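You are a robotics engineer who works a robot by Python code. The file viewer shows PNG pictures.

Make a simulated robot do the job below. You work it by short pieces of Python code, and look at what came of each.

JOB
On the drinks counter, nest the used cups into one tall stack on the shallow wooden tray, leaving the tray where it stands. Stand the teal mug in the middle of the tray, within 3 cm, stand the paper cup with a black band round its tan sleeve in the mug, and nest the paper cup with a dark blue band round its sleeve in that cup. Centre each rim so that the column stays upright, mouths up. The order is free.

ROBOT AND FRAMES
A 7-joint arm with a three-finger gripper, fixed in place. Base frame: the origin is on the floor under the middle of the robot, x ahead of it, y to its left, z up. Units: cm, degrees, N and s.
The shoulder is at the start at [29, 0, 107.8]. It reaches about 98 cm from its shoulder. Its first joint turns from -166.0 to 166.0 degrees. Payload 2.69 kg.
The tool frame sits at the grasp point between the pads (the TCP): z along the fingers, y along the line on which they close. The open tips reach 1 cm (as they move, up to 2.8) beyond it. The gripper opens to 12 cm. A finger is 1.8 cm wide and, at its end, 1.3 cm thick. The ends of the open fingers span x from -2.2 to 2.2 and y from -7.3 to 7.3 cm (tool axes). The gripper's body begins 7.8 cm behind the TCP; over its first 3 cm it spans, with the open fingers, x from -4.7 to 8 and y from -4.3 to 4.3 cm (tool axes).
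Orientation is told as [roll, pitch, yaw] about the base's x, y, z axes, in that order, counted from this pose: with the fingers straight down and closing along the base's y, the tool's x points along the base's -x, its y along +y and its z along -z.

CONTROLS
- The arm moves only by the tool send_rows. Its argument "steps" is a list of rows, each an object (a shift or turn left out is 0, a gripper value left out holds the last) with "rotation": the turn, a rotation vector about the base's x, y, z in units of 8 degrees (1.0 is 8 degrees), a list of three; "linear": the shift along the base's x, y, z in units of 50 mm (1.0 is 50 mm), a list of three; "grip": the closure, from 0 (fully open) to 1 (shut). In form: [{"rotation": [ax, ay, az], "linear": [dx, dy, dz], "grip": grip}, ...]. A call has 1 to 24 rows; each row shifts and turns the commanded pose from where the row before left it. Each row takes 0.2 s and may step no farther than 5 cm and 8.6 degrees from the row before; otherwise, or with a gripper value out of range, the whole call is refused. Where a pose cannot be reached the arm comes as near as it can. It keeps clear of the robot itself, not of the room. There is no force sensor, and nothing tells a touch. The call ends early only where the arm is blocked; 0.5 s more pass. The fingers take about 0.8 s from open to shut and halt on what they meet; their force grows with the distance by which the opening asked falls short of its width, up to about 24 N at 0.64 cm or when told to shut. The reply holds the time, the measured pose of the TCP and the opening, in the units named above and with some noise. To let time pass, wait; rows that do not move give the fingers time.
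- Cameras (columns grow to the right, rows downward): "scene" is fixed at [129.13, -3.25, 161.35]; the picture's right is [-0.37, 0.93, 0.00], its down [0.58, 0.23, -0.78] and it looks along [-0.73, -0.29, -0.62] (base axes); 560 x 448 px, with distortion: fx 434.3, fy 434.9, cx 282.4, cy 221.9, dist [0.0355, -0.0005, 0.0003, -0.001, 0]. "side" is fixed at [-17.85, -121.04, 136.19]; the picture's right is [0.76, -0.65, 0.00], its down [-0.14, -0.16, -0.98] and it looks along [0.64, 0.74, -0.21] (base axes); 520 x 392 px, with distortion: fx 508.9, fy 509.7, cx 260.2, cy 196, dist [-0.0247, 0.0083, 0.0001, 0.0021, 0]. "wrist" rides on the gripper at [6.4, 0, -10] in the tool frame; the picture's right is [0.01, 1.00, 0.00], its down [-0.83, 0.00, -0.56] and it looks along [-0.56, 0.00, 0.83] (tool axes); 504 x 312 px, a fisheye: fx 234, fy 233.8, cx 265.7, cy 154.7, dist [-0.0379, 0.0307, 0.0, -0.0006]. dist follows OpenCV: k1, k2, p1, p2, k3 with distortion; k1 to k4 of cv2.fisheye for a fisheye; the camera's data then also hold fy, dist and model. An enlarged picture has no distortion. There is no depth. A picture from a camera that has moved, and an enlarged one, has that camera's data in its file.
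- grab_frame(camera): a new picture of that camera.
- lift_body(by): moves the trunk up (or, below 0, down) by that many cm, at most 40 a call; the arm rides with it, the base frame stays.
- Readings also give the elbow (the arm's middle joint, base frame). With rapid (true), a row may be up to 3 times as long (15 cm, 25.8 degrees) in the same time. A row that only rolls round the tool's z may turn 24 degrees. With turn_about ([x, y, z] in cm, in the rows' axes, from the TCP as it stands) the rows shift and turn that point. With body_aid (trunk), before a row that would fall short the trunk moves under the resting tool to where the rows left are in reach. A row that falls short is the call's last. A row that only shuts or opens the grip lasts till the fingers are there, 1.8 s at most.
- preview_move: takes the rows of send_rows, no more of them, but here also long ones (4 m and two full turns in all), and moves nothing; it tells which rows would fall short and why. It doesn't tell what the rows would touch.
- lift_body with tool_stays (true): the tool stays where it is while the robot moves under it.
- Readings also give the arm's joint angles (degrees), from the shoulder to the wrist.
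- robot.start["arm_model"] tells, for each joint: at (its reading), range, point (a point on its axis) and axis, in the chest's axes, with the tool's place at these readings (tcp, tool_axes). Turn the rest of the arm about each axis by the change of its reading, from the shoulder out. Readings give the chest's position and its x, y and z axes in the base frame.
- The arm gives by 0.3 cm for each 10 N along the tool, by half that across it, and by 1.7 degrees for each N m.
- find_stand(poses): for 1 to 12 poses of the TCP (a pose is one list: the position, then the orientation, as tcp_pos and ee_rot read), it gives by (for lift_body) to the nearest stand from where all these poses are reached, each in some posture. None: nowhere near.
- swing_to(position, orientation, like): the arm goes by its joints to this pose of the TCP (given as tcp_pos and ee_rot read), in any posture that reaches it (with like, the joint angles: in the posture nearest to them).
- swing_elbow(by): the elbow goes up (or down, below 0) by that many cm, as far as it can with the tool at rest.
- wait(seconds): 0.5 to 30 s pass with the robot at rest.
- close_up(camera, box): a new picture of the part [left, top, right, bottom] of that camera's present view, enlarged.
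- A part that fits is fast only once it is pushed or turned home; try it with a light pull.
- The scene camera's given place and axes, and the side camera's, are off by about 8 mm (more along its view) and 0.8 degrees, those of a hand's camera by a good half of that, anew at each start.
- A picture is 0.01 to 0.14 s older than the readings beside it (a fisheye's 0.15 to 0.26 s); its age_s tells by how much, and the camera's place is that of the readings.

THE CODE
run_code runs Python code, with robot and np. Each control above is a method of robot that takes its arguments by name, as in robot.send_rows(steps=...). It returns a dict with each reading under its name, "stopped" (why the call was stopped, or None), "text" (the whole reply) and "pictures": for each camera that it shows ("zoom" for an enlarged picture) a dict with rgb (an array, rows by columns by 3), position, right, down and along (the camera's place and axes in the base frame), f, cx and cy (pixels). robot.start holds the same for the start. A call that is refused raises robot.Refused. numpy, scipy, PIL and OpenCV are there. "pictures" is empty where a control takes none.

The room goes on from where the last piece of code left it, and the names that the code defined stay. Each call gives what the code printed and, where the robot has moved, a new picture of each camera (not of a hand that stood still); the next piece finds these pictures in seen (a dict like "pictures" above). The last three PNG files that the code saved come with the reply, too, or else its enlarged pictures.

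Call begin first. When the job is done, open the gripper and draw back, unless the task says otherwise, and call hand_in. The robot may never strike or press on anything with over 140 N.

Request:
begin()

```text
The code runs in /workdir/runs/start0.
clock: 0.0
tcp_pos: [50.06, -9.45, 128.82]
ee_rot: [0.0, 0.0, 0.0]
grip_width: 11.99
joint angles: [22.1, -22.3, -1.2, 107.0, -0.5, 95.3, -23.2]
elbow: [18.55, 4.19, 145.63]
trunk travel left (down, up): [-37.5, 21.1]
chest position: [28.97, -0.06, 107.64]
chest axes: [[1.0, 0.0004, -0.0007], [-0.0004, 1.0, -0.0001], [0.0007, 0.0001, 1.0]]
at 0 s; pictures: scene, wrist, side
```

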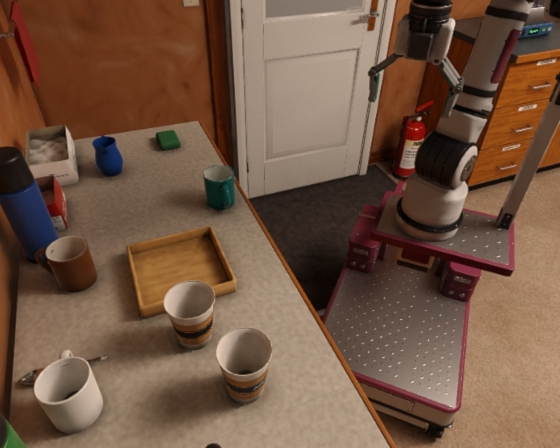

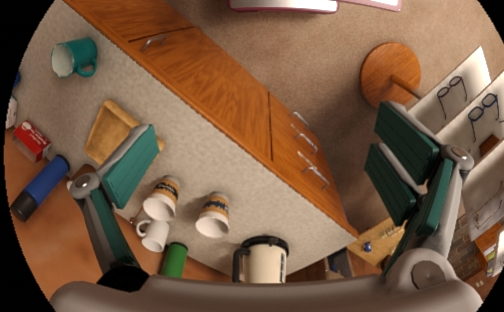

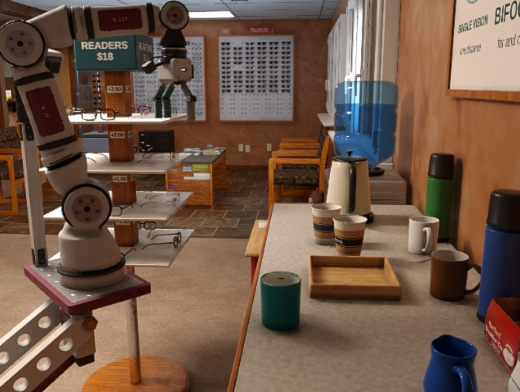

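```python
print(robot.start.keys())
for k,v in robot.start['pictures'].items():
    print(k,{a:b for a,b in v.items() if a!='rgb'})
print(robot.start['arm_model'])
a=robot.close_up(camera='scene',box=[140,260,300,420])
b=robot.close_up(camera='scene',box=[170,140,270,230])
c=robot.close_up(camera='side',box=[240,180,420,340])
print({k:v for k,v in a['pictures']['zoom'].items() if k!='rgb'}, a['pictures']['zoom']['rgb'].shape)
```

```text
dict_keys(['stopped', 'text', 'clock', 'tcp_pos', 'ee_rot', 'grip_width', 'joint angles', 'elbow', 'trunk travel left (down, up)', 'chest position', 'chest axes', 'pictures', 'arm_model'])
scene {'position': array([129.13,  -3.25, 161.35]), 'right': array([-0.367 ,  0.9302,  0.    ]), 'down': array([ 0.581 ,  0.2292, -0.781 ]), 'along': array([-0.7265, -0.2866, -0.6246]), 'f': 434.3, 'cx': 282.4, 'cy': 221.9, 'fy': 434.9, 'dist': array([ 0.0355, -0.0005,  0.0003, -0.001 ,  0.    ]), 'model': 'radial', 'age_s': 0.089}
wrist {'position': array([ 43.48,  -9.36, 139.01]), 'right': array([-5.3e-03,  1.0e+00,  6.0e-04]), 'down': array([0.8316, 0.0041, 0.5553]), 'along': array([ 0.5553,  0.0034, -0.8317]), 'f': 234.0, 'cx': 265.7, 'cy': 154.7, 'fy': 233.8, 'dist': array([-0.0379,  0.0307,  0.    , -0.0006]), 'model': 'fisheye', 'age_s': 0.213}
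side {'position': array([ -17.85, -121.04,  136.19]), 'right': array([ 0.7569, -0.6535,  0.    ]), 'down': array([-0.1396, -0.1617, -0.9769]), 'along': array([ 0.6384,  0.7395, -0.2136]), 'f': 508.9, 'cx': 260.2, 'cy': 196.0, 'fy': 509.7, 'dist': array([-0.0247,  0.0083,  0.0001,  0.0021,  0.    ]), 'model': 'radial', 'age_s': 0.092}
{'at': [22.1, -22.29, -1.19, 106.99, -0.45, 95.29, -23.25], 'range': [[-164.0, 164.0], [-84.0, 118.0], [-147.0, 147.0], [2.0, 147.0], [-164.0, 164.0], [-115.0, 115.0], [-172.0, 172.0]], 'point': [[-0.06, -0.01, -15.64], [-0.07, -0.01, 0.14], [-4.21, 1.66, 11.03], [-10.6, 4.16, 37.89], [-0.76, -0.1, 42.76], [20.87, -9.39, 44.95], [20.88, -9.39, 37.95]], 'axis': [[0.0007, 0.0001, -1.0], [0.3762, 0.9265, 0.0004], [-0.352, 0.1425, 0.9251], [0.3939, 0.9191, 0.0083], [0.9149, -0.3929, 0.0929], [0.3946, 0.9189, 0.0004], [0.0007, 0.0001, -1.0]], 'slides': [False, False, False, False, False, False, False], 'tcp': [20.89, -9.39, 21.41], 'tool_axes': [[-1.0, -0.0002, -0.0007], [-0.0002, 1.0, 0.0001], [0.0007, 0.0001, -1.0]]}
{'position': array([129.13,  -3.25, 161.35]), 'right': array([-0.367 ,  0.9302,  0.    ]), 'down': array([ 0.581 ,  0.2292, -0.781 ]), 'along': array([-0.7265, -0.2866, -0.6246]), 'f': 1220.5, 'cx': 454.3, 'cy': -106.4, 'age_s': 0.089} (445, 560, 3)
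at 0 s; pictures: 002_zoom.png, 003_zoom.png, 004_zoom.png
```

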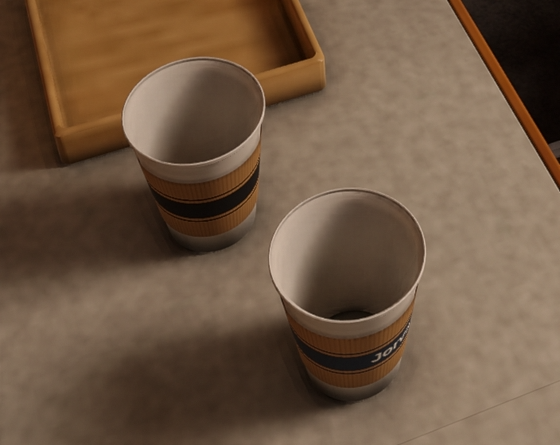

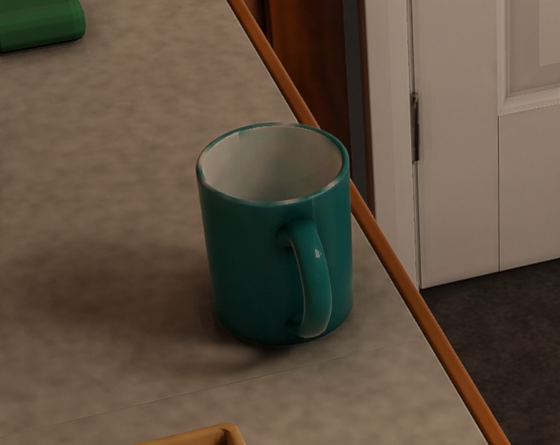

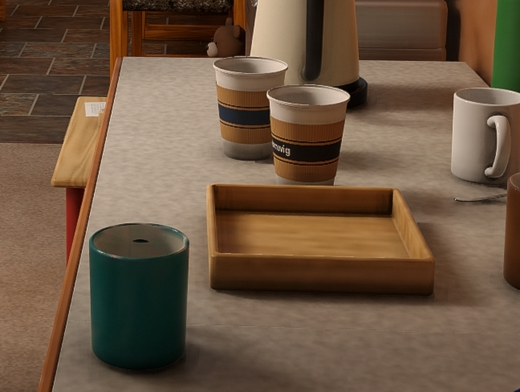

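```python
import cv2
from PIL import Image, ImageDraw
from scipy.spatial.transform import Rotation as Rot
from scipy.optimize import least_squares
np.set_printoptions(precision=2,suppress=True)
def Rc(c): return np.array([c['right'],c['down'],c['along']])
def Kc(c): return np.array([[c['f'],0,c['cx']],[0,c.get('fy',c['f']),c['cy']],[0,0,1.]])
def ray(c,uv):
    p=np.array(uv,float).reshape(-1,1,2)
    m=c.get('model')
    if m=='fisheye': n=cv2.fisheye.undistortPoints(p,Kc(c),np.array(c['dist'],float))
    elif m=='radial': n=cv2.undistortPoints(p,Kc(c),np.array(c['dist'],float))
    else: n=cv2.undistortPoints(p,Kc(c),None)
    n=n.reshape(-1,2); d=np.c_[n,np.ones(len(n))]@Rc(c)
    d/=np.linalg.norm(d,axis=1)[:,None]
    return d[0] if np.ndim(uv)==1 else d
def proj(c,P):
    one=np.ndim(P)==1
    P=np.atleast_2d(np.array(P,float)); X=(P-c['position'])@Rc(c).T
    m=c.get('model')
    if m=='fisheye':
        r=np.hypot(X[:,0],X[:,1]); th=np.arctan2(r,X[:,2]); k=c['dist']
        td=th*(1+k[0]*th**2+k[1]*th**4+k[2]*th**6+k[3]*th**8)
        uv=np.c_[c['f']*td*X[:,0]/r+c['cx'],c['fy']*td*X[:,1]/r+c['cy']]
    else:
        uv=cv2.projectPoints(X,np.zeros(3),np.zeros(3),Kc(c),np.array(c['dist'],float) if m=='radial' else None)[0].reshape(-1,2)
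    return uv[0] if one else uv
def tri(*obs):
    A=np.zeros((3,3));b=np.zeros(3)
    for c,uv in obs:
        d=ray(c,uv);M=np.eye(3)-np.outer(d,d);A+=M;b+=M@c['position']
    P=np.linalg.solve(A,b)
    return P,[float(np.round(np.linalg.norm(np.cross(P-c['position'],ray(c,uv))),2)) for c,uv in obs]
def onz(c,uv,z):
    d=ray(c,uv); 
    if d.ndim==1: return c['position']+d*(z-c['position'][2])/d[2]
    return c['position']+d*((z-c['position'][2])/d[:,2])[:,None]
za,zb,zc=[x['pictures']['zoom'] for x in (a,b,c)]
S=robot.start['pictures']
print('black rim',tri((za,(194,111)),(zc,(308,94)),(S['wrist'],(159,208))))
print('blue rim',tri((za,(347,255)),(zc,(250,66)),(S['wrist'],(212,226))))
print('mug rim',tri((zb,(273,163)),(zc,(139,240)),(S['wrist'],(62,61))))
print('black rim',tri((za,(194,111)),(zc,(308,94))))
print('blue rim',tri((za,(347,255)),(zc,(250,66))))
print('mug rim',tri((zb,(273,163)),(zc,(139,240))))
for s,t in [((235,279),(208,185)),((139,305),(397,188)),((127,246),(434,260)),((211,228),(210,257))]:
    print('tray',tri((S['scene'],s),(zc,t)))
d=robot.close_up(camera='scene',box=[115,215,250,325])
e=robot.close_up(camera='side',box=[295,190,385,265])
f=robot.close_up(camera='wrist',box=[120,160,260,260])
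```

```text
black rim (array([ 86.11, -37.49, 101.13]), [0.72, 0.33, 0.62])
blue rim (array([ 92.05, -23.78, 100.88]), [0.72, 0.34, 0.51])
mug rim (array([ 45.31, -53.95,  99.96]), [0.47, 0.07, 0.44])
black rim (array([ 86.1 , -37.76, 101.41]), [0.45, 0.45])
blue rim (array([ 92.  , -24.07, 101.05]), [0.48, 0.48])
mug rim (array([ 44.91, -54.38, 100.13]), [0.06, 0.06])
tray (array([ 72.08, -36.29,  93.73]), [0.36, 0.36])
tray (array([ 85.7 , -50.33,  94.15]), [0.66, 0.66])
tray (array([ 72.14, -63.71,  94.12]), [0.48, 0.48])
tray (array([ 58.58, -49.55,  93.5 ]), [0.38, 0.38])
at 0 s; pictures: 005_zoom.png, 006_zoom.png, 007_zoom.png
```

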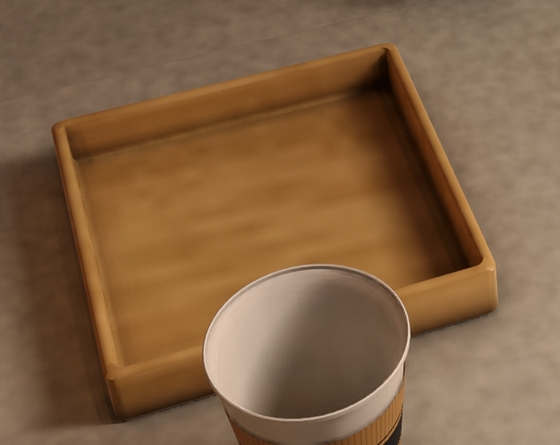

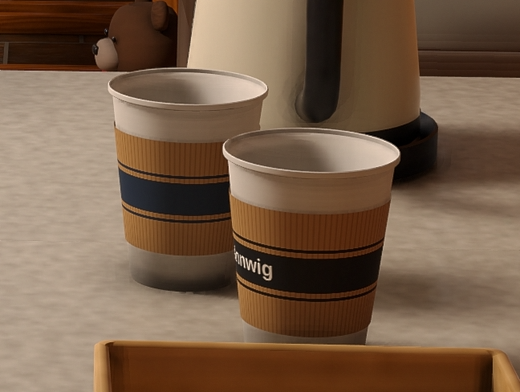

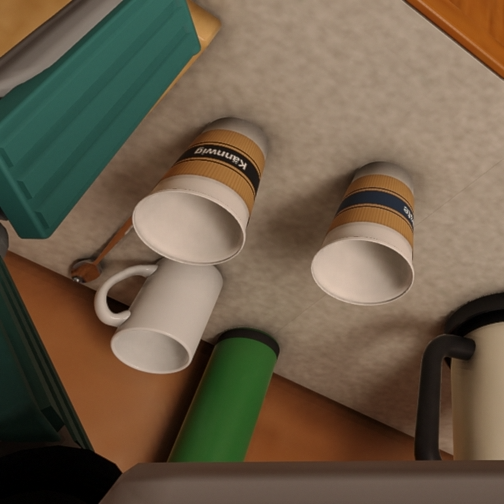

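```python
R0=np.diag([-1.,1,-1])
def Rof(rpy): return Rot.from_euler('xyz',rpy,degrees=True)
st={'p':np.array(robot.start['tcp_pos'],float),'r':Rof(robot.start['ee_rot']),'g':0.0,'last':robot.start}
views=[]
def rows_to(p,rpy=None,step=3.0,rstep=7.0,p0=None,r0=None,grip=None):
    p0=st['p'] if p0 is None else p0; r0=st['r'] if r0 is None else r0
    r1=r0 if rpy is None else Rof(rpy)
    dp=np.array(p,float)-p0; dr=(r1*r0.inv()).as_rotvec(degrees=True)
    n=max(1,int(np.ceil(max(np.linalg.norm(dp)/step,np.linalg.norm(dr)/rstep))))
    g=st['g'] if grip is None else grip
    return [{'linear':list(map(float,dp/n/5)),'rotation':list(map(float,dr/n/8)),'grip':float(g)} for _ in range(n)],r1
def show(r):
    print('t',r['clock'],'tcp',r['tcp_pos'],'rot',r['ee_rot'],'w',r['grip_width'],'j',r['joint angles'],'elb',r['elbow'],'stop',r['stopped'])
def go(p,rpy=None,step=3.0,rstep=7.0,quiet=False):
    rows,r1=rows_to(p,rpy,step,rstep)
    for i in range(0,len(rows),24):
        r=robot.send_rows(steps=rows[i:i+24]); st['last']=r
        if r['stopped']:
            print(r['text']); st['p']=np.array(r['tcp_pos'],float); st['r']=Rof(r['ee_rot']); raise RuntimeError('stopped')
    st['p']=np.array(p,float); st['r']=r1
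    if not quiet: show(r)
    return r
def grip(g,n=2):
    st['g']=g
    r=robot.send_rows(steps=[{'grip':float(g)}]*n); st['last']=r; show(r); return r
def snap(name=None):
    r=robot.grab_frame(camera='wrist'); c=r['pictures']['wrist']; views.append(c)
    if name: Image.fromarray(c['rgb']).resize((1008,624),Image.LANCZOS).save(name+'.png')
    return c
rows,_=rows_to([45,-52,122],[0,0,45])
print(robot.preview_move(steps=rows)['text'])
rows,_=rows_to([45,-52,122],[0,0,-45])
print(robot.preview_move(steps=rows)['text'])
print(robot.find_stand(poses=[[45,-54,97,0,0,45],[72,-50,98,0,0,45],[72,-50,120,0,0,0],[86,-37.5,99,0,0,0],[92,-24,99,0,0,0],[92,-24,122,0,0,0],[72,-50,125,0,0,0]])['text'])
```

```text
every row is in reach
every row is in reach
by: None
at 0 s; pictures: scene, wrist, side
```

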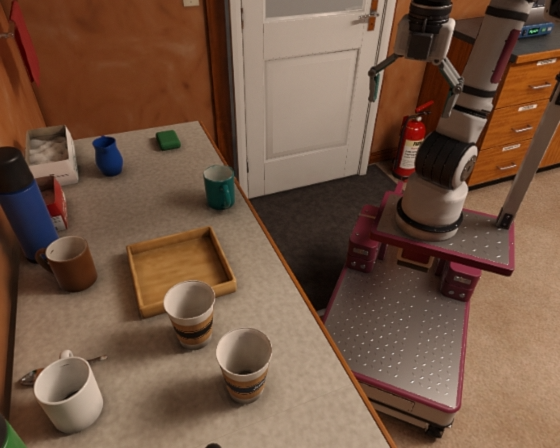

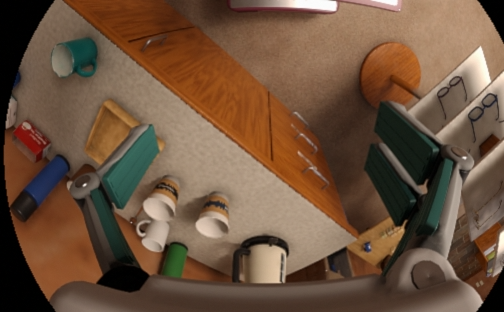

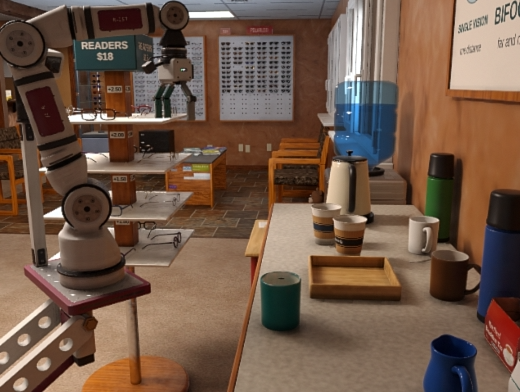

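```python
PP=[[45,-54,97,0,0,45],[72,-50,98,0,0,45],[72,-50,105,0,0,0],[72,-50,115,0,0,0],[72,-50,120,0,0,0],[86,-37.5,99,0,0,0],[86,-37.5,116,0,0,0],[92,-24,99,0,0,0],[92,-24,120,0,0,0],[72,-50,125,0,0,0]]
for p in PP: print(p,robot.find_stand(poses=[p])['text'].split('\n')[0])
print(robot.find_stand(poses=PP[:-1])['text'])
```

```text
[45, -54, 97, 0, 0, 45] by: 0.0
[72, -50, 98, 0, 0, 45] by: 0.0
[72, -50, 105, 0, 0, 0] by: 0.0
[72, -50, 115, 0, 0, 0] by: None
[72, -50, 120, 0, 0, 0] by: None
[86, -37.5, 99, 0, 0, 0] by: -10.0
[86, -37.5, 116, 0, 0, 0] by: None
[92, -24, 99, 0, 0, 0] by: -10.0
[92, -24, 120, 0, 0, 0] by: None
[72, -50, 125, 0, 0, 0] by: None
by: None
at 0 s; pictures: scene, wrist, side
```

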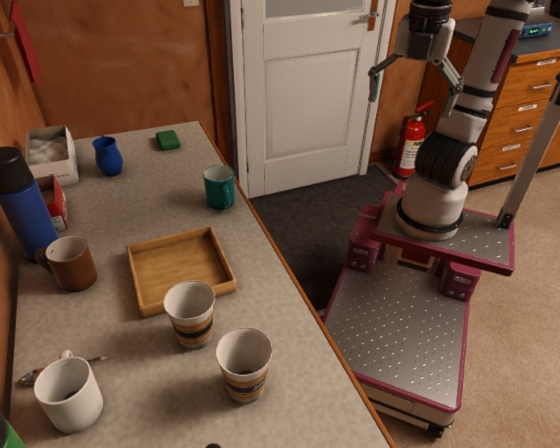

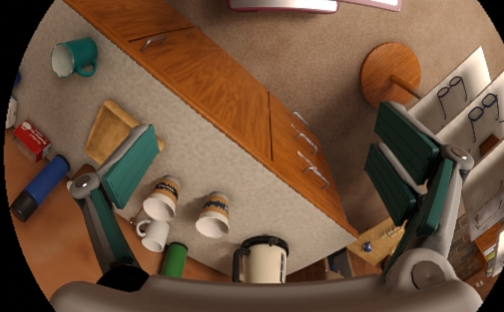

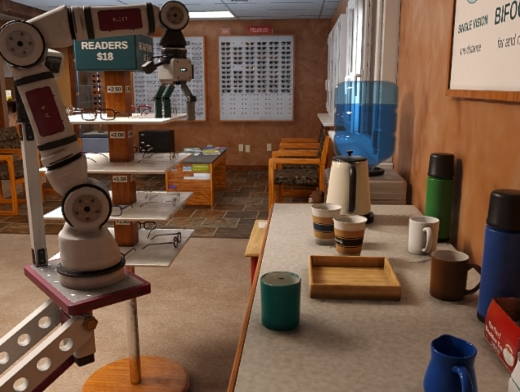

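```python
go([50,-40,122],[0,0,0],step=4)
v1=snap('v1')
go([45,-53,114],[0,0,45],step=3)
v2=snap('v2')
```

```text
t 2.7 tcp [50.03, -39.87, 122.08] rot [0.0, 0.1, 0.0] w 11.99 j [36.2, 10.3, -31.0, 87.4, 5.3, 83.7, -67.3] elb [36.26, -7.74, 146.0] stop None
t 4.7 tcp [44.72, -52.79, 114.27] rot [0.2, 0.0, 44.7] w 11.99 j [57.0, 27.1, -25.0, 76.7, 11.3, 78.7, -126.6] elb [39.05, -18.66, 141.19] stop None
at 5 s; pictures: scene, wrist, side, v1.png, v2.png
```

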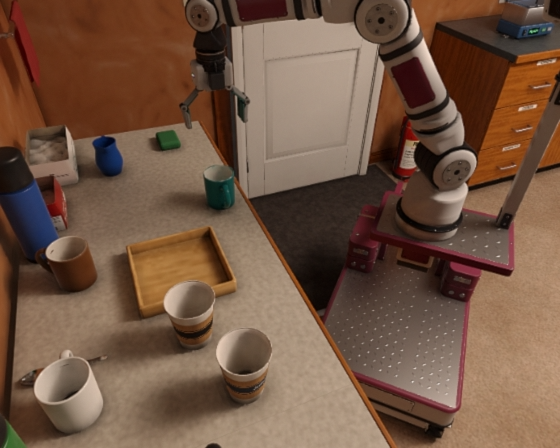

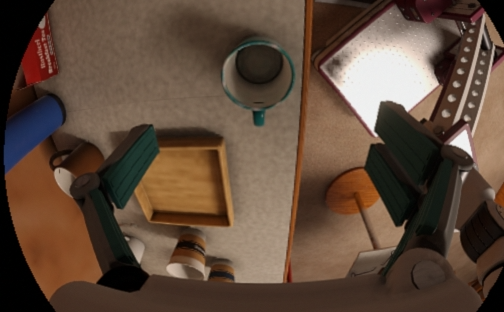

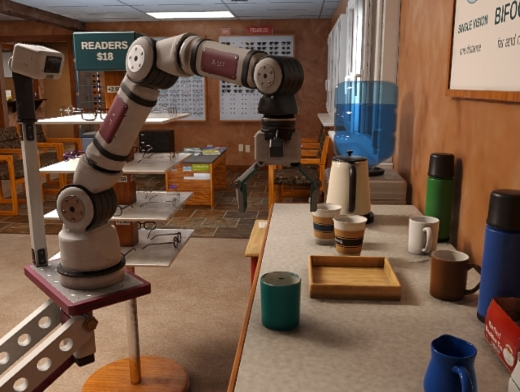

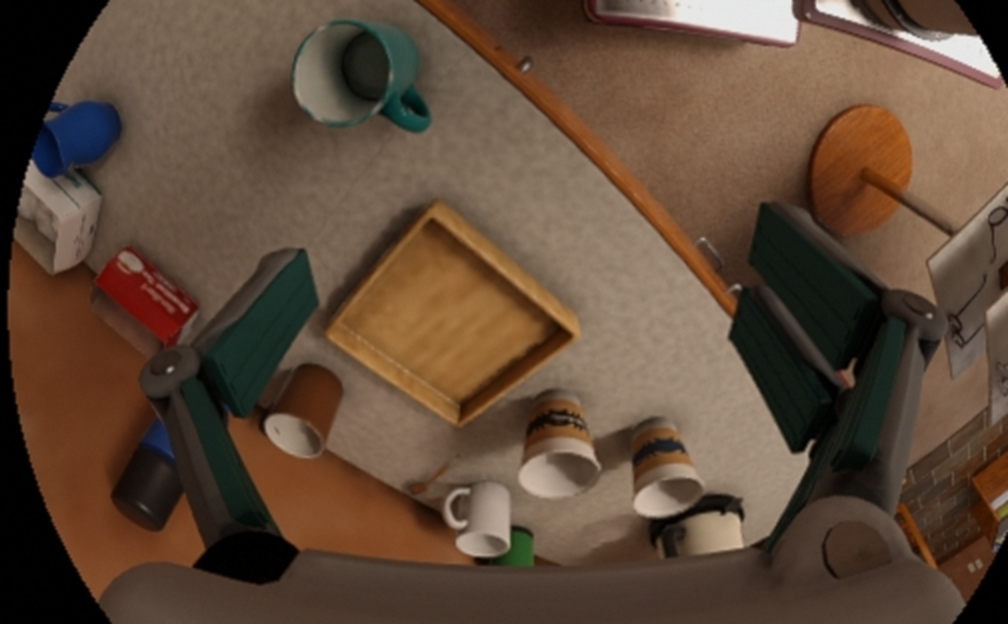

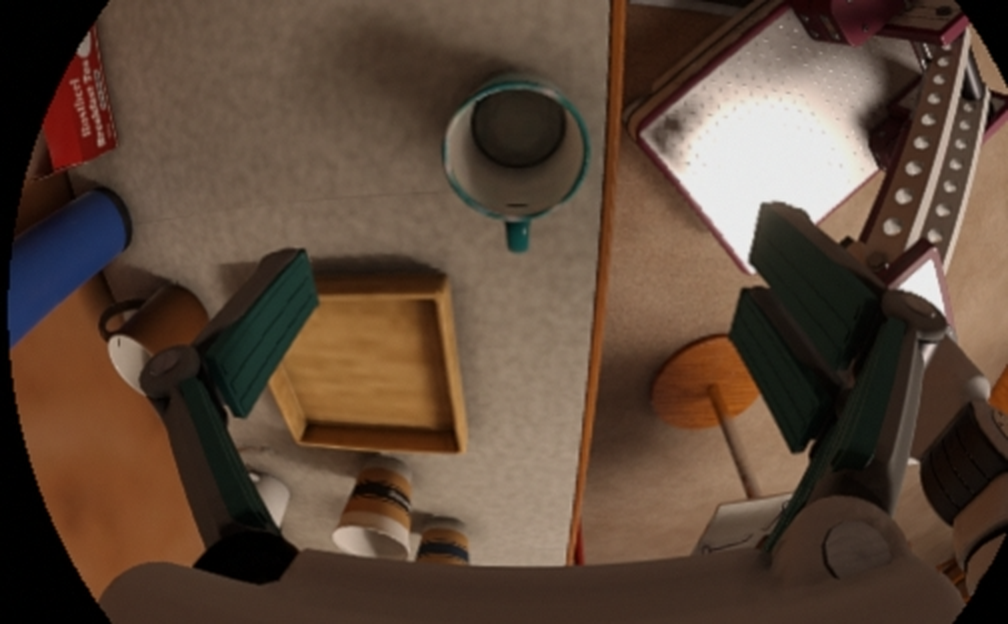

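```python
def settle(t=0.6):
    r=robot.wait(seconds=t); st['last']=r; show(r); return r
def zoom(cam,box):
    r=robot.close_up(camera=cam,box=[int(x) for x in box]); return r['pictures']['zoom']
def zat(P,half=50):
    c=robot.grab_frame(camera='wrist')['pictures']['wrist']; u,v=proj(c,P)
    u=np.clip(u,half,504-half); v=np.clip(v,half,312-half)
    z=zoom('wrist',[u-half,v-half,u+half,v+half]); z['tcp']=np.array(st['last']['tcp_pos']); z['rot']=np.array(st['last']['ee_rot']); return z
settle()
v2=snap()
m1=zat([45,-54,99],55)
t1=zat([72,-50,93],60)
go([55,-56,112],[0,0,-30]); settle()
v3=snap()
m2=zat([45,-54,99],60)
print({k:v for k,v in m1.items() if k!='rgb'})
```

```text
t 5.3 tcp [44.75, -52.8, 114.24] rot [0.3, -0.1, 44.9] w 11.99 j [57.0, 27.2, -24.9, 76.6, 11.3, 78.9, -126.6] elb [39.14, -18.28, 141.06] stop None
t 8.5 tcp [54.8, -55.97, 112.27] rot [0.0, 0.1, -29.8] w 11.99 j [47.2, 40.5, -36.1, 60.9, 22.5, 85.0, -48.4] elb [46.22, -22.04, 135.57] stop None
t 9.1 tcp [54.8, -55.98, 112.26] rot [0.0, 0.1, -29.8] w 11.99 j [47.2, 40.5, -36.1, 60.9, 22.5, 85.0, -48.4] elb [46.22, -22.04, 135.57] stop None
{'position': array([ 40.37, -57.55, 124.23]), 'right': array([-0.71,  0.7 ,  0.  ]), 'down': array([0.59, 0.59, 0.56]), 'along': array([ 0.39,  0.4 , -0.83]), 'f': 859.5, 'cx': 291.4, 'cy': 617.6, 'age_s': 0.217, 'tcp': array([ 44.75, -52.8 , 114.24]), 'rot': array([ 0.3, -0.1, 44.9])}
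at 9 s; pictures: scene, wrist, side, 032_zoom.png, 034_zoom.png, 039_zoom.png
```

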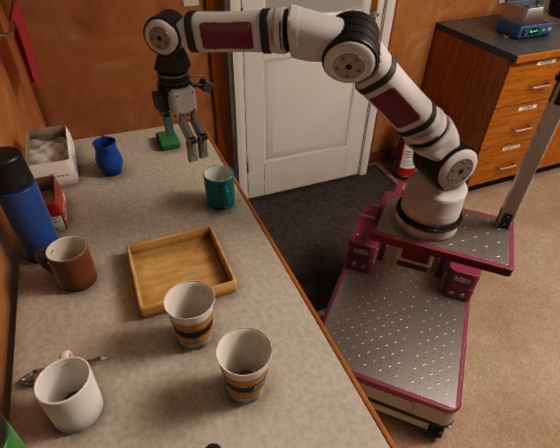

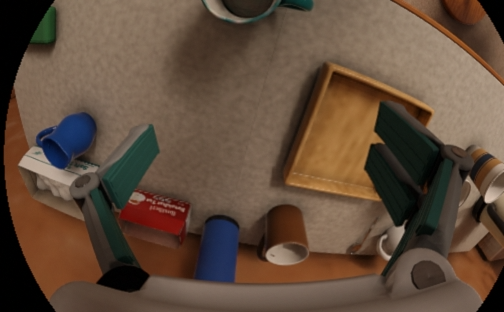

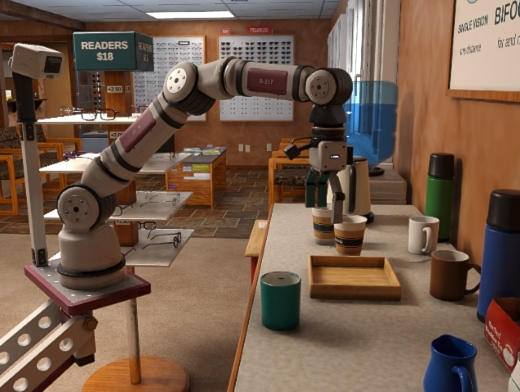

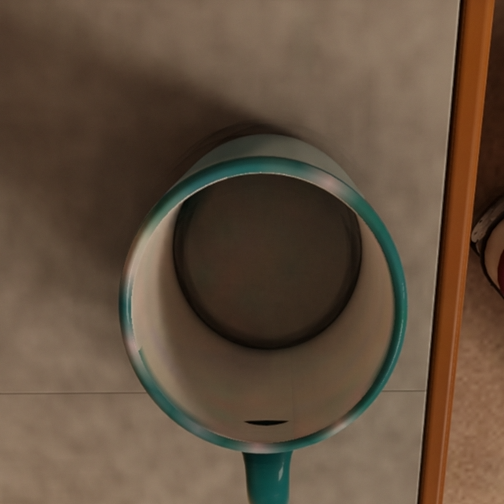

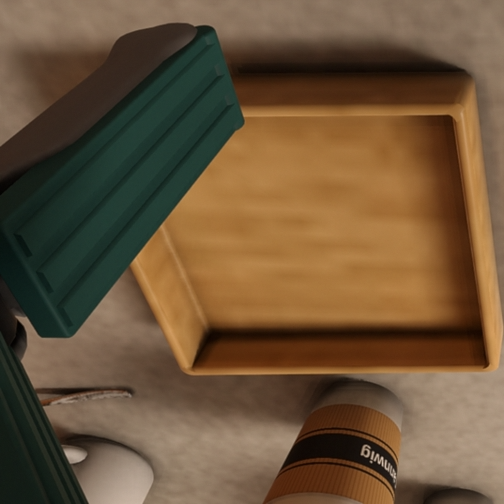

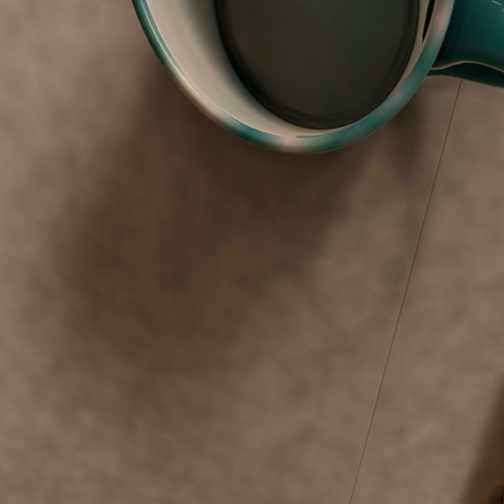

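```python
go([38,-44,110],[0,0,-45]); settle()
v4=snap()
m3=zat([45,-54,97],62)
go([56,-40,114],[0,0,-30]); settle()
v5=snap()
t2=zat([72,-50,93],80)
m4=zat([45,-54,97],55)
```

```text
t 11.1 tcp [37.71, -43.89, 110.29] rot [0.2, 0.0, -44.9] w 11.99 j [39.5, 16.0, -47.3, 103.7, 13.0, 66.0, -46.1] elb [37.36, -10.51, 144.87] stop None
t 11.7 tcp [37.73, -43.91, 110.29] rot [0.2, 0.1, -44.9] w 11.99 j [39.5, 16.0, -47.3, 103.6, 13.0, 66.1, -46.1] elb [37.17, -10.75, 144.67] stop None
t 13.6 tcp [56.06, -39.89, 114.26] rot [-0.3, 0.1, -29.9] w 11.99 j [25.8, 17.6, -38.3, 92.9, 11.0, 73.3, -36.1] elb [41.08, -8.58, 144.39] stop None
t 14.2 tcp [55.92, -39.79, 114.43] rot [-0.2, -0.1, -29.9] w 11.99 j [25.8, 17.5, -38.3, 92.9, 11.1, 73.3, -36.1] elb [41.22, -8.53, 144.37] stop None
at 14 s; pictures: scene, wrist, side, 045_zoom.png, 050_zoom.png, 052_zoom.png
```

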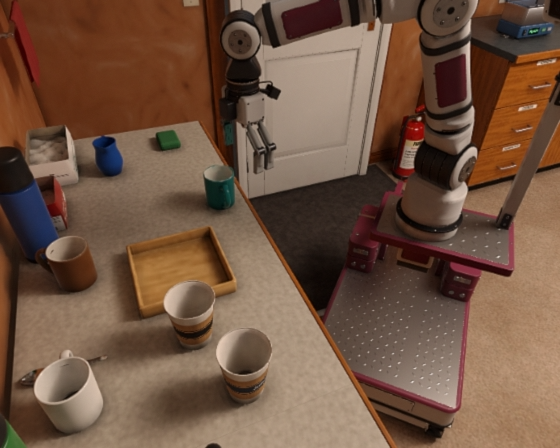

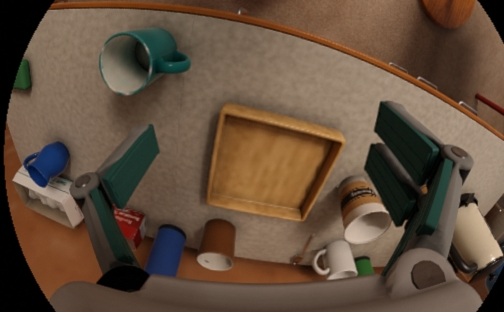

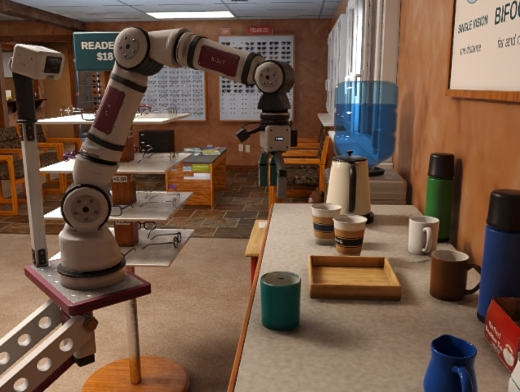

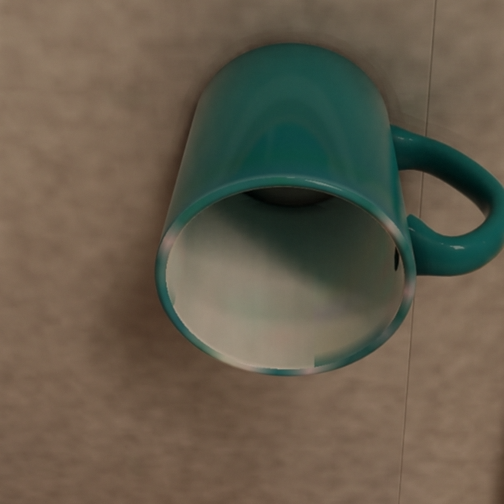

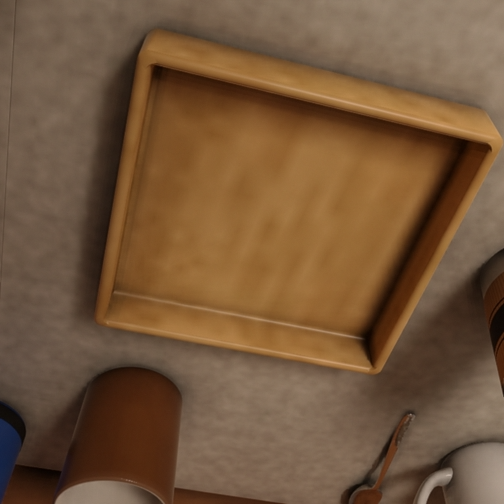

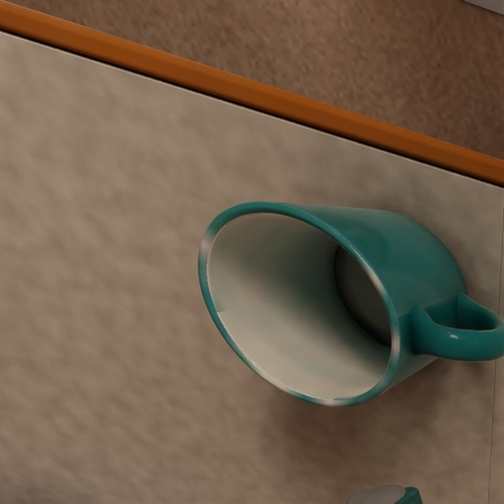

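```python
def fitcirc(obs,x0):
    def res(x):
        o=[]
        for c,pts in obs:
            P=onz(c,np.array(pts,float),x[2]); o+=list(np.hypot(P[:,0]-x[0],P[:,1]-x[1])-x[3])
        return np.array(o)
    s=least_squares(res,x0); print('fit',s.x,'rms',np.sqrt(np.mean(s.fun**2)).round(3)); return s.x
def circ1(c,pts,z):
    P=onz(c,np.array(pts,float),z)
    s=least_squares(lambda x:np.hypot(P[:,0]-x[0],P[:,1]-x[1])-x[2],[P[:,0].mean(),P[:,1].mean(),4]); return s.x
mo=[(m1,[(120,305),(408,305),(265,156),(265,454),(160,202),(368,204),(165,412),(366,408)]),
(m3,[(155,275),(285,175),(416,275),(288,376),(190,202),(385,208),(195,347),(380,345)]),
(m4,[(198,265),(255,202),(401,345),(335,405),(235,350),(355,243)]),
(m2,[(133,0),(300,153),(455,0),(200,113),(400,112)])]
x=fitcirc(mo,[45,-54,100,4])
for c,p in mo: print(circ1(c,p,x[2]))
print('floor',circ1(m1,[(173,250),(267,349),(362,250),(200,318),(335,318)],90.6))
# tray inner top corners
print(tri((t1,(455,116)),(t2,(151,65))))
print(tri((t1,(488,368)),(t2,(492,146))))
print(tri((t1,(193,370)),(t2,(375,369))))
print('floorcorner',tri((t1,(208,331)),(t2,(367,339))))
for q in [(151,65),(492,146),(375,369),(105,320)]: print(onz(t2,q,93.5))
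```

```text
fit [ 45.2  -53.16  99.54   4.02] rms 0.206
[ 45.45 -53.42   4.02]
[ 45.28 -52.99   4.09]
[ 44.95 -53.15   4.04]
[ 44.95 -53.02   4.  ]
floor [ 45.54 -53.46   3.46]
(array([ 59.25, -48.68,  93.56]), [0.19, 0.19])
(array([ 72.46, -35.27,  93.67]), [0.32, 0.32])
(array([ 85.96, -48.41,  93.6 ]), [0.26, 0.26])
floorcorner (array([ 86.23, -48.73,  90.47]), [0.27, 0.27])
[ 59.09 -48.6   93.5 ]
[ 72.23 -35.15  93.5 ]
[ 85.71 -48.3   93.5 ]
[ 72.48 -61.84  93.5 ]
at 14 s; pictures: none, as the robot has not moved
```

```python
MUG=np.array([45.17,-53.17]); TRAY=np.array([72.4,-48.5])
def vert_z(c,uv,xy):
    d=ray(c,uv); p=c['position']; t=np.dot(np.array(xy)-p[:2],d[:2])/np.dot(d[:2],d[:2]); return p[2]+t*d[2]
for nm,c,top,bot in [('side',zc,(139,256),(139,371)),('m3',m3,(285,176),(290,43))]:
    u=c['position'][:2]-MUG; u/=np.linalg.norm(u)
    print(nm,vert_z(c,top,MUG+4*u),vert_z(c,bot,MUG+3.9*u))
def fine(p,rpy=None,n=1,step=2.0):
    """go, then correct the measured offset"""
    p=np.array(p,float); r=go(p+st.get('off',0),rpy,step=step,quiet=True); r=robot.wait(seconds=0.5)
    for i in range(n):
        e=p-np.array(r['tcp_pos'])
        if np.linalg.norm(e)<0.15: break
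        st['off']=st.get('off',0)+e; go(p+st['off'],quiet=True); r=robot.wait(seconds=0.5)
    st['last']=r; show(r); print('off',st.get('off')); return r
go([*MUG,110],[0,0,45])
fine([*MUG,103])
m5=zat([*MUG,99.5],90)
```

```text
side 100.01797457749066 90.50557835353888
m3 99.42265225822004 90.44892538745795
t 16.7 tcp [45.07, -53.3, 110.3] rot [0.5, -0.2, 45.4] w 11.99 j [56.4, 28.9, -25.5, 80.6, 12.5, 73.6, -128.0] elb [39.95, -19.24, 140.52] stop None
t 19.3 tcp [45.29, -53.31, 102.87] rot [0.3, -0.1, 45.0] w 11.99 j [56.8, 32.1, -24.0, 87.8, 13.9, 63.3, -128.8] elb [40.56, -20.58, 139.05] stop None
off [ 0.11 -0.07 -0.26]
at 19 s; pictures: scene, wrist, side, 060_zoom.png
```

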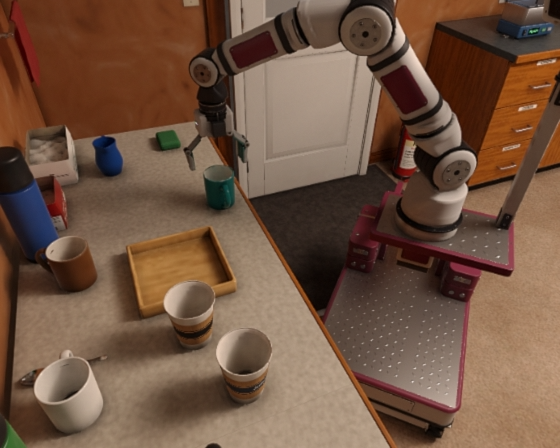

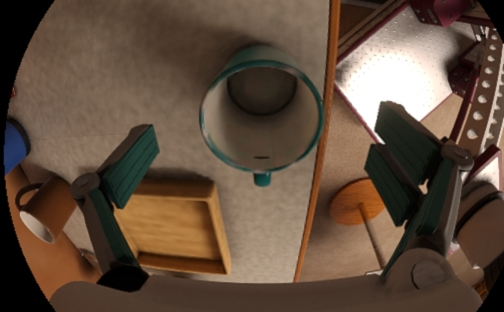

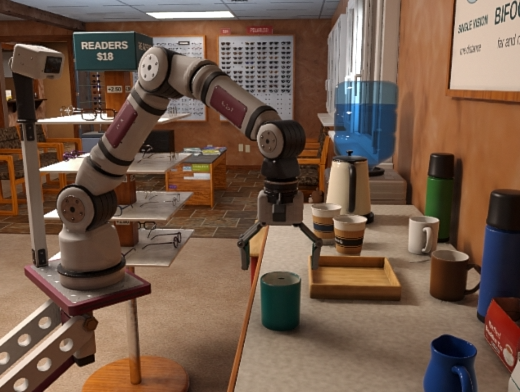

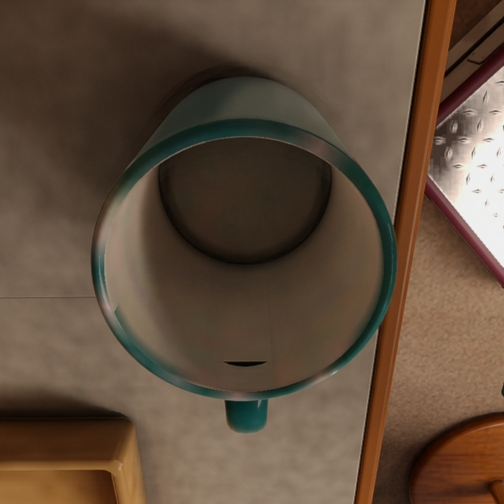

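```python
p5=[(92,262),(398,262),(245,119),(245,401),(135,162),(355,160),(130,355),(360,352)]
print(circ1(m5,p5,99.54))
x=fitcirc(mo+[(m5,p5)],[45,-54,100,4])
fine([45.25,-53.2,96.8],n=0,step=1.5)
```

```text
[ 45.46 -53.24   4.09]
fit [ 45.26 -53.18  99.54   4.03] rms 0.2
t 21.1 tcp [45.24, -53.4, 96.95] rot [0.3, -0.1, 45.0] w 11.99 j [56.9, 36.3, -23.6, 91.7, 16.6, 55.6, -130.9] elb [41.92, -22.85, 137.39] stop None
off [ 0.11 -0.07 -0.26]
at 21 s; pictures: scene, wrist, side
```

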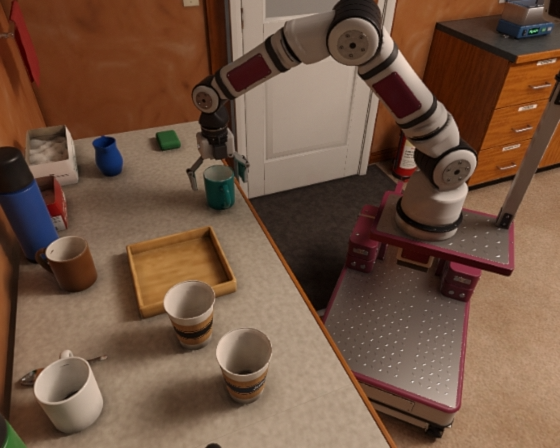

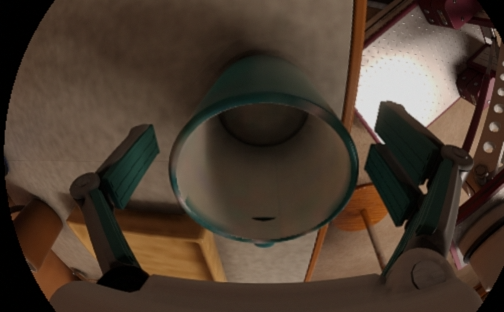

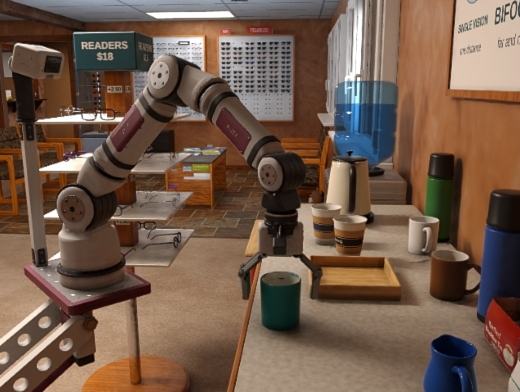

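```python
for g in (0.2,0.28,0.34,0.45): grip(g,2)
z=zoom('side',[220,220,340,340])
```

```text
t 21.9 tcp [45.29, -53.39, 96.95] rot [0.3, -0.1, 45.0] w 9.61 j [56.8, 36.4, -23.6, 91.6, 16.6, 55.7, -130.8] elb [41.97, -22.76, 137.15] stop None
t 22.7 tcp [45.27, -53.38, 96.94] rot [-0.1, 0.1, 45.1] w 8.59 j [56.8, 36.1, -23.6, 92.1, 16.6, 55.1, -130.9] elb [42.01, -22.74, 137.52] stop None
t 23.5 tcp [45.32, -53.37, 96.93] rot [0.0, 0.1, 45.1] w 7.85 j [56.7, 36.2, -23.6, 92.0, 16.6, 55.1, -130.8] elb [42.01, -22.74, 137.52] stop None
t 24.3 tcp [45.3, -53.4, 96.94] rot [0.0, 0.1, 45.1] w 7.6 j [56.7, 36.2, -23.6, 92.0, 16.6, 55.2, -130.8] elb [42.01, -22.74, 137.52] stop None
at 24 s; pictures: scene, wrist, side, 069_zoom.png
```

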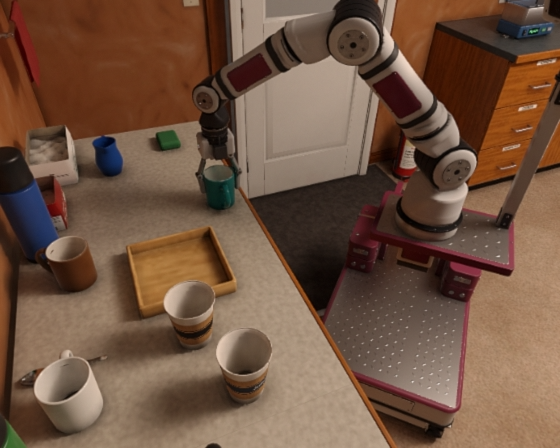

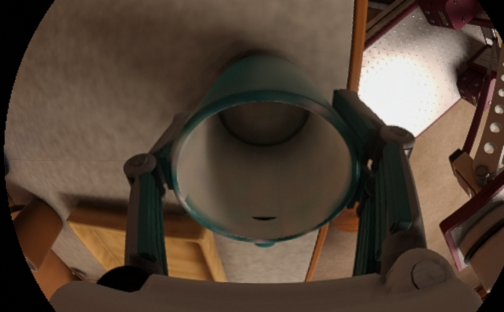

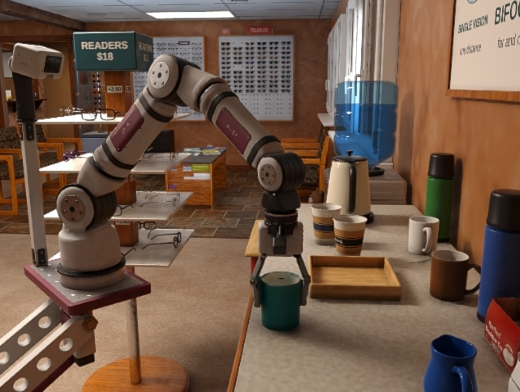

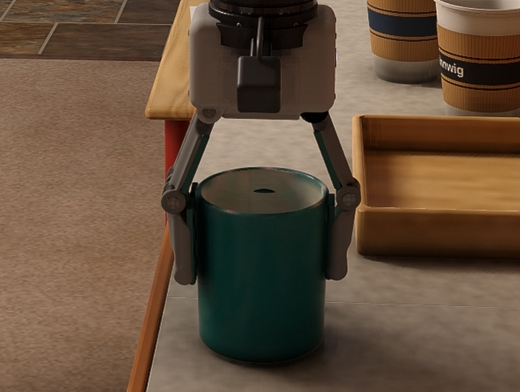

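```python
fine([45.25,-53.2,103.5],n=0,step=1.5)
rows,_=rows_to([72.5,-48.5,103.2],step=2)
print(robot.preview_move(steps=rows)['text'])
z=zoom('side',[220,190,360,340])
```

```text
t 26.3 tcp [45.15, -53.34, 103.41] rot [0.1, 0.2, 45.0] w 7.6 j [56.3, 31.9, -24.5, 87.4, 13.9, 63.6, -128.7] elb [41.07, -20.68, 139.26] stop None
off [ 0.11 -0.07 -0.26]
every row is in reach
at 26 s; pictures: scene, wrist, side, 074_zoom.png
```

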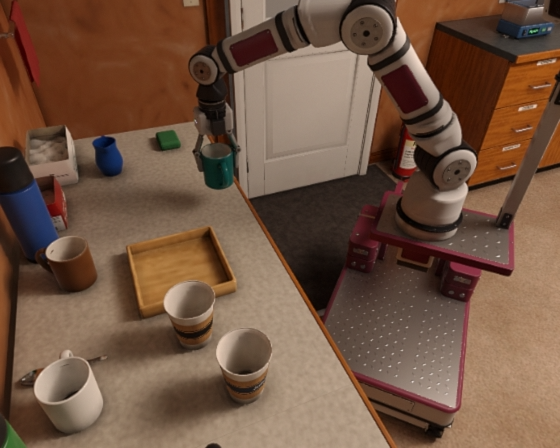

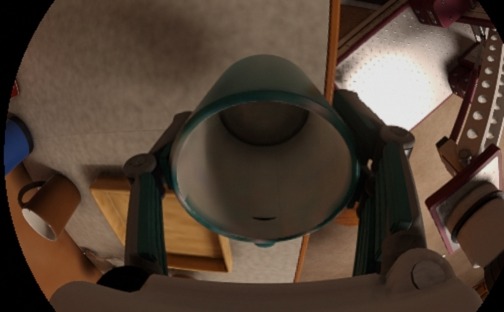

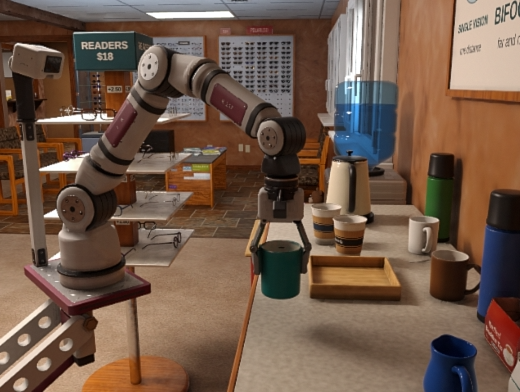

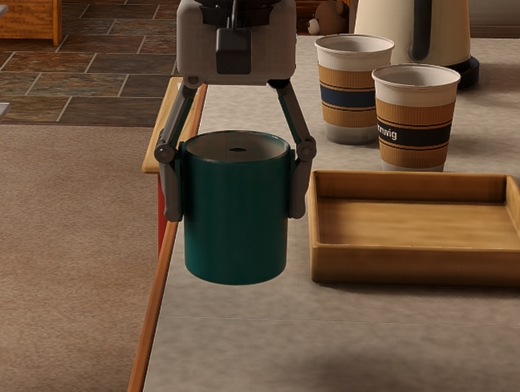

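```python
fine([*TRAY,103.3],n=0,step=2)
fine([*TRAY,99.0],n=1,step=1.2)
z=zoom('side',[295,200,415,310])
zs=zoom('scene',[115,190,250,325])
```

```text
t 30.0 tcp [72.33, -48.39, 103.38] rot [-0.1, 0.0, 45.0] w 7.6 j [38.1, 46.0, -20.5, 61.2, 15.2, 75.0, -101.6] elb [52.48, -19.76, 132.41] stop None
off [ 0.11 -0.07 -0.26]
t 32.7 tcp [72.59, -48.43, 99.01] rot [-0.1, 0.0, 45.0] w 7.6 j [37.3, 47.9, -21.4, 64.9, 16.8, 70.0, -102.9] elb [53.25, -20.19, 131.27] stop None
off [ 0.14  0.03 -0.39]
at 33 s; pictures: scene, wrist, side, 082_zoom.png, 083_zoom.png
```

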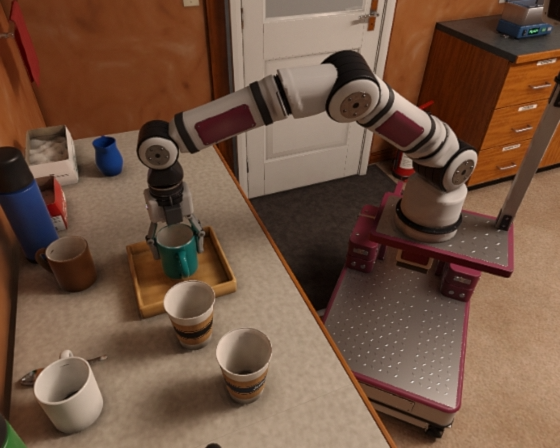

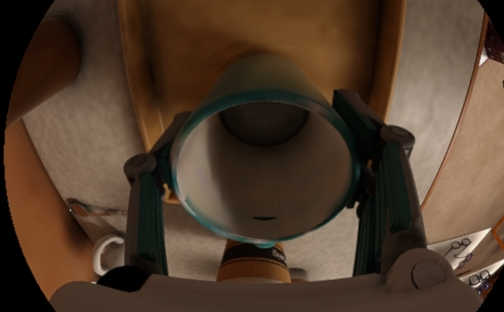

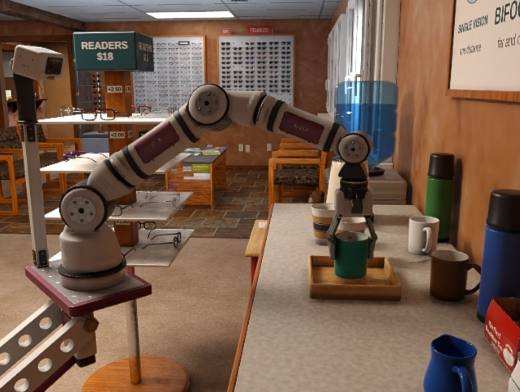

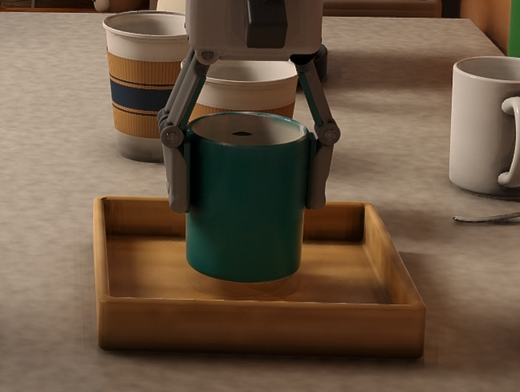

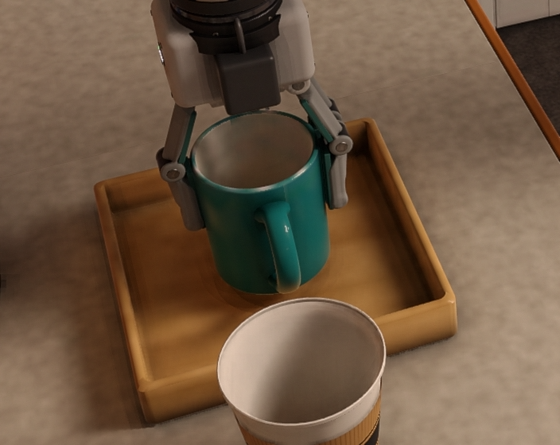

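```python
def gray(z): return cv2.cvtColor(z['rgb'],cv2.COLOR_RGB2GRAY).astype(np.float32)
def track(A,B,box,m=25):
    l,t,r,b=box; T=A[t:b,l:r]; l0=max(l-m,0); t0=max(t-m,0); Sx=B[t0:b+m,l0:r+m]
    C=cv2.matchTemplate(Sx,T,cv2.TM_CCOEFF_NORMED); _,mx,_,(x,y)=cv2.minMaxLoc(C)
    def sub(a,b,c): 
        d=a-2*b+c; return 0 if d==0 else 0.5*(a-c)/d
    dx=sub(*C[y,x-1:x+2]) if 0<x<C.shape[1]-1 else 0; dy=sub(*C[y-1:y+2,x]) if 0<y<C.shape[0]-1 else 0
    return np.round([x+dx+l0-l,y+dy+t0-t,mx],2)
A=gray(z)
for zz in (98.4,98.0,97.7,97.45):
    fine([72.3,-48.55,zz],n=0)
    z2=zoom('side',[295,200,415,310]); B=gray(z2)
    print('mug',track(A,B,(215,115,280,155),30),'hand',track(A,B,(200,5,320,60),30))
```

```text
t 33.8 tcp [72.29, -48.64, 98.42] rot [-0.1, 0.0, 45.0] w 7.6 j [37.5, 48.1, -21.3, 65.4, 16.9, 69.3, -103.1] elb [53.4, -20.22, 130.89] stop None
off [ 0.14  0.03 -0.39]
mug [-0.36  8.95  0.99] hand [-0.85  9.2   0.99]
t 34.7 tcp [72.3, -48.61, 98.01] rot [-0.1, 0.0, 45.0] w 7.6 j [37.5, 48.3, -21.2, 65.7, 16.9, 68.8, -103.2] elb [53.27, -20.07, 131.03] stop None
off [ 0.14  0.03 -0.39]
mug [-0.67 14.86  0.98] hand [-1.09 15.62  0.98]
t 35.7 tcp [72.45, -48.53, 97.61] rot [-0.1, 0.0, 45.0] w 7.6 j [37.5, 48.5, -21.1, 65.9, 17.0, 68.4, -103.2] elb [53.22, -20.39, 131.05] stop None
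off [ 0.14  0.03 -0.39]
mug [-0.45 19.11  0.98] hand [-0.89 19.92  0.98]
t 36.9 tcp [72.42, -48.5, 97.56] rot [-0.1, 0.1, 45.0] w 7.6 j [37.4, 48.5, -21.1, 66.0, 16.9, 68.3, -103.2] elb [53.41, -20.52, 130.69] stop None
off [ 0.14  0.03 -0.39]
mug [-0.95 19.72  0.98] hand [-1.71 20.6   0.97]
at 37 s; pictures: scene, wrist, side, 090_zoom.png, 093_zoom.png, 096_zoom.png
```

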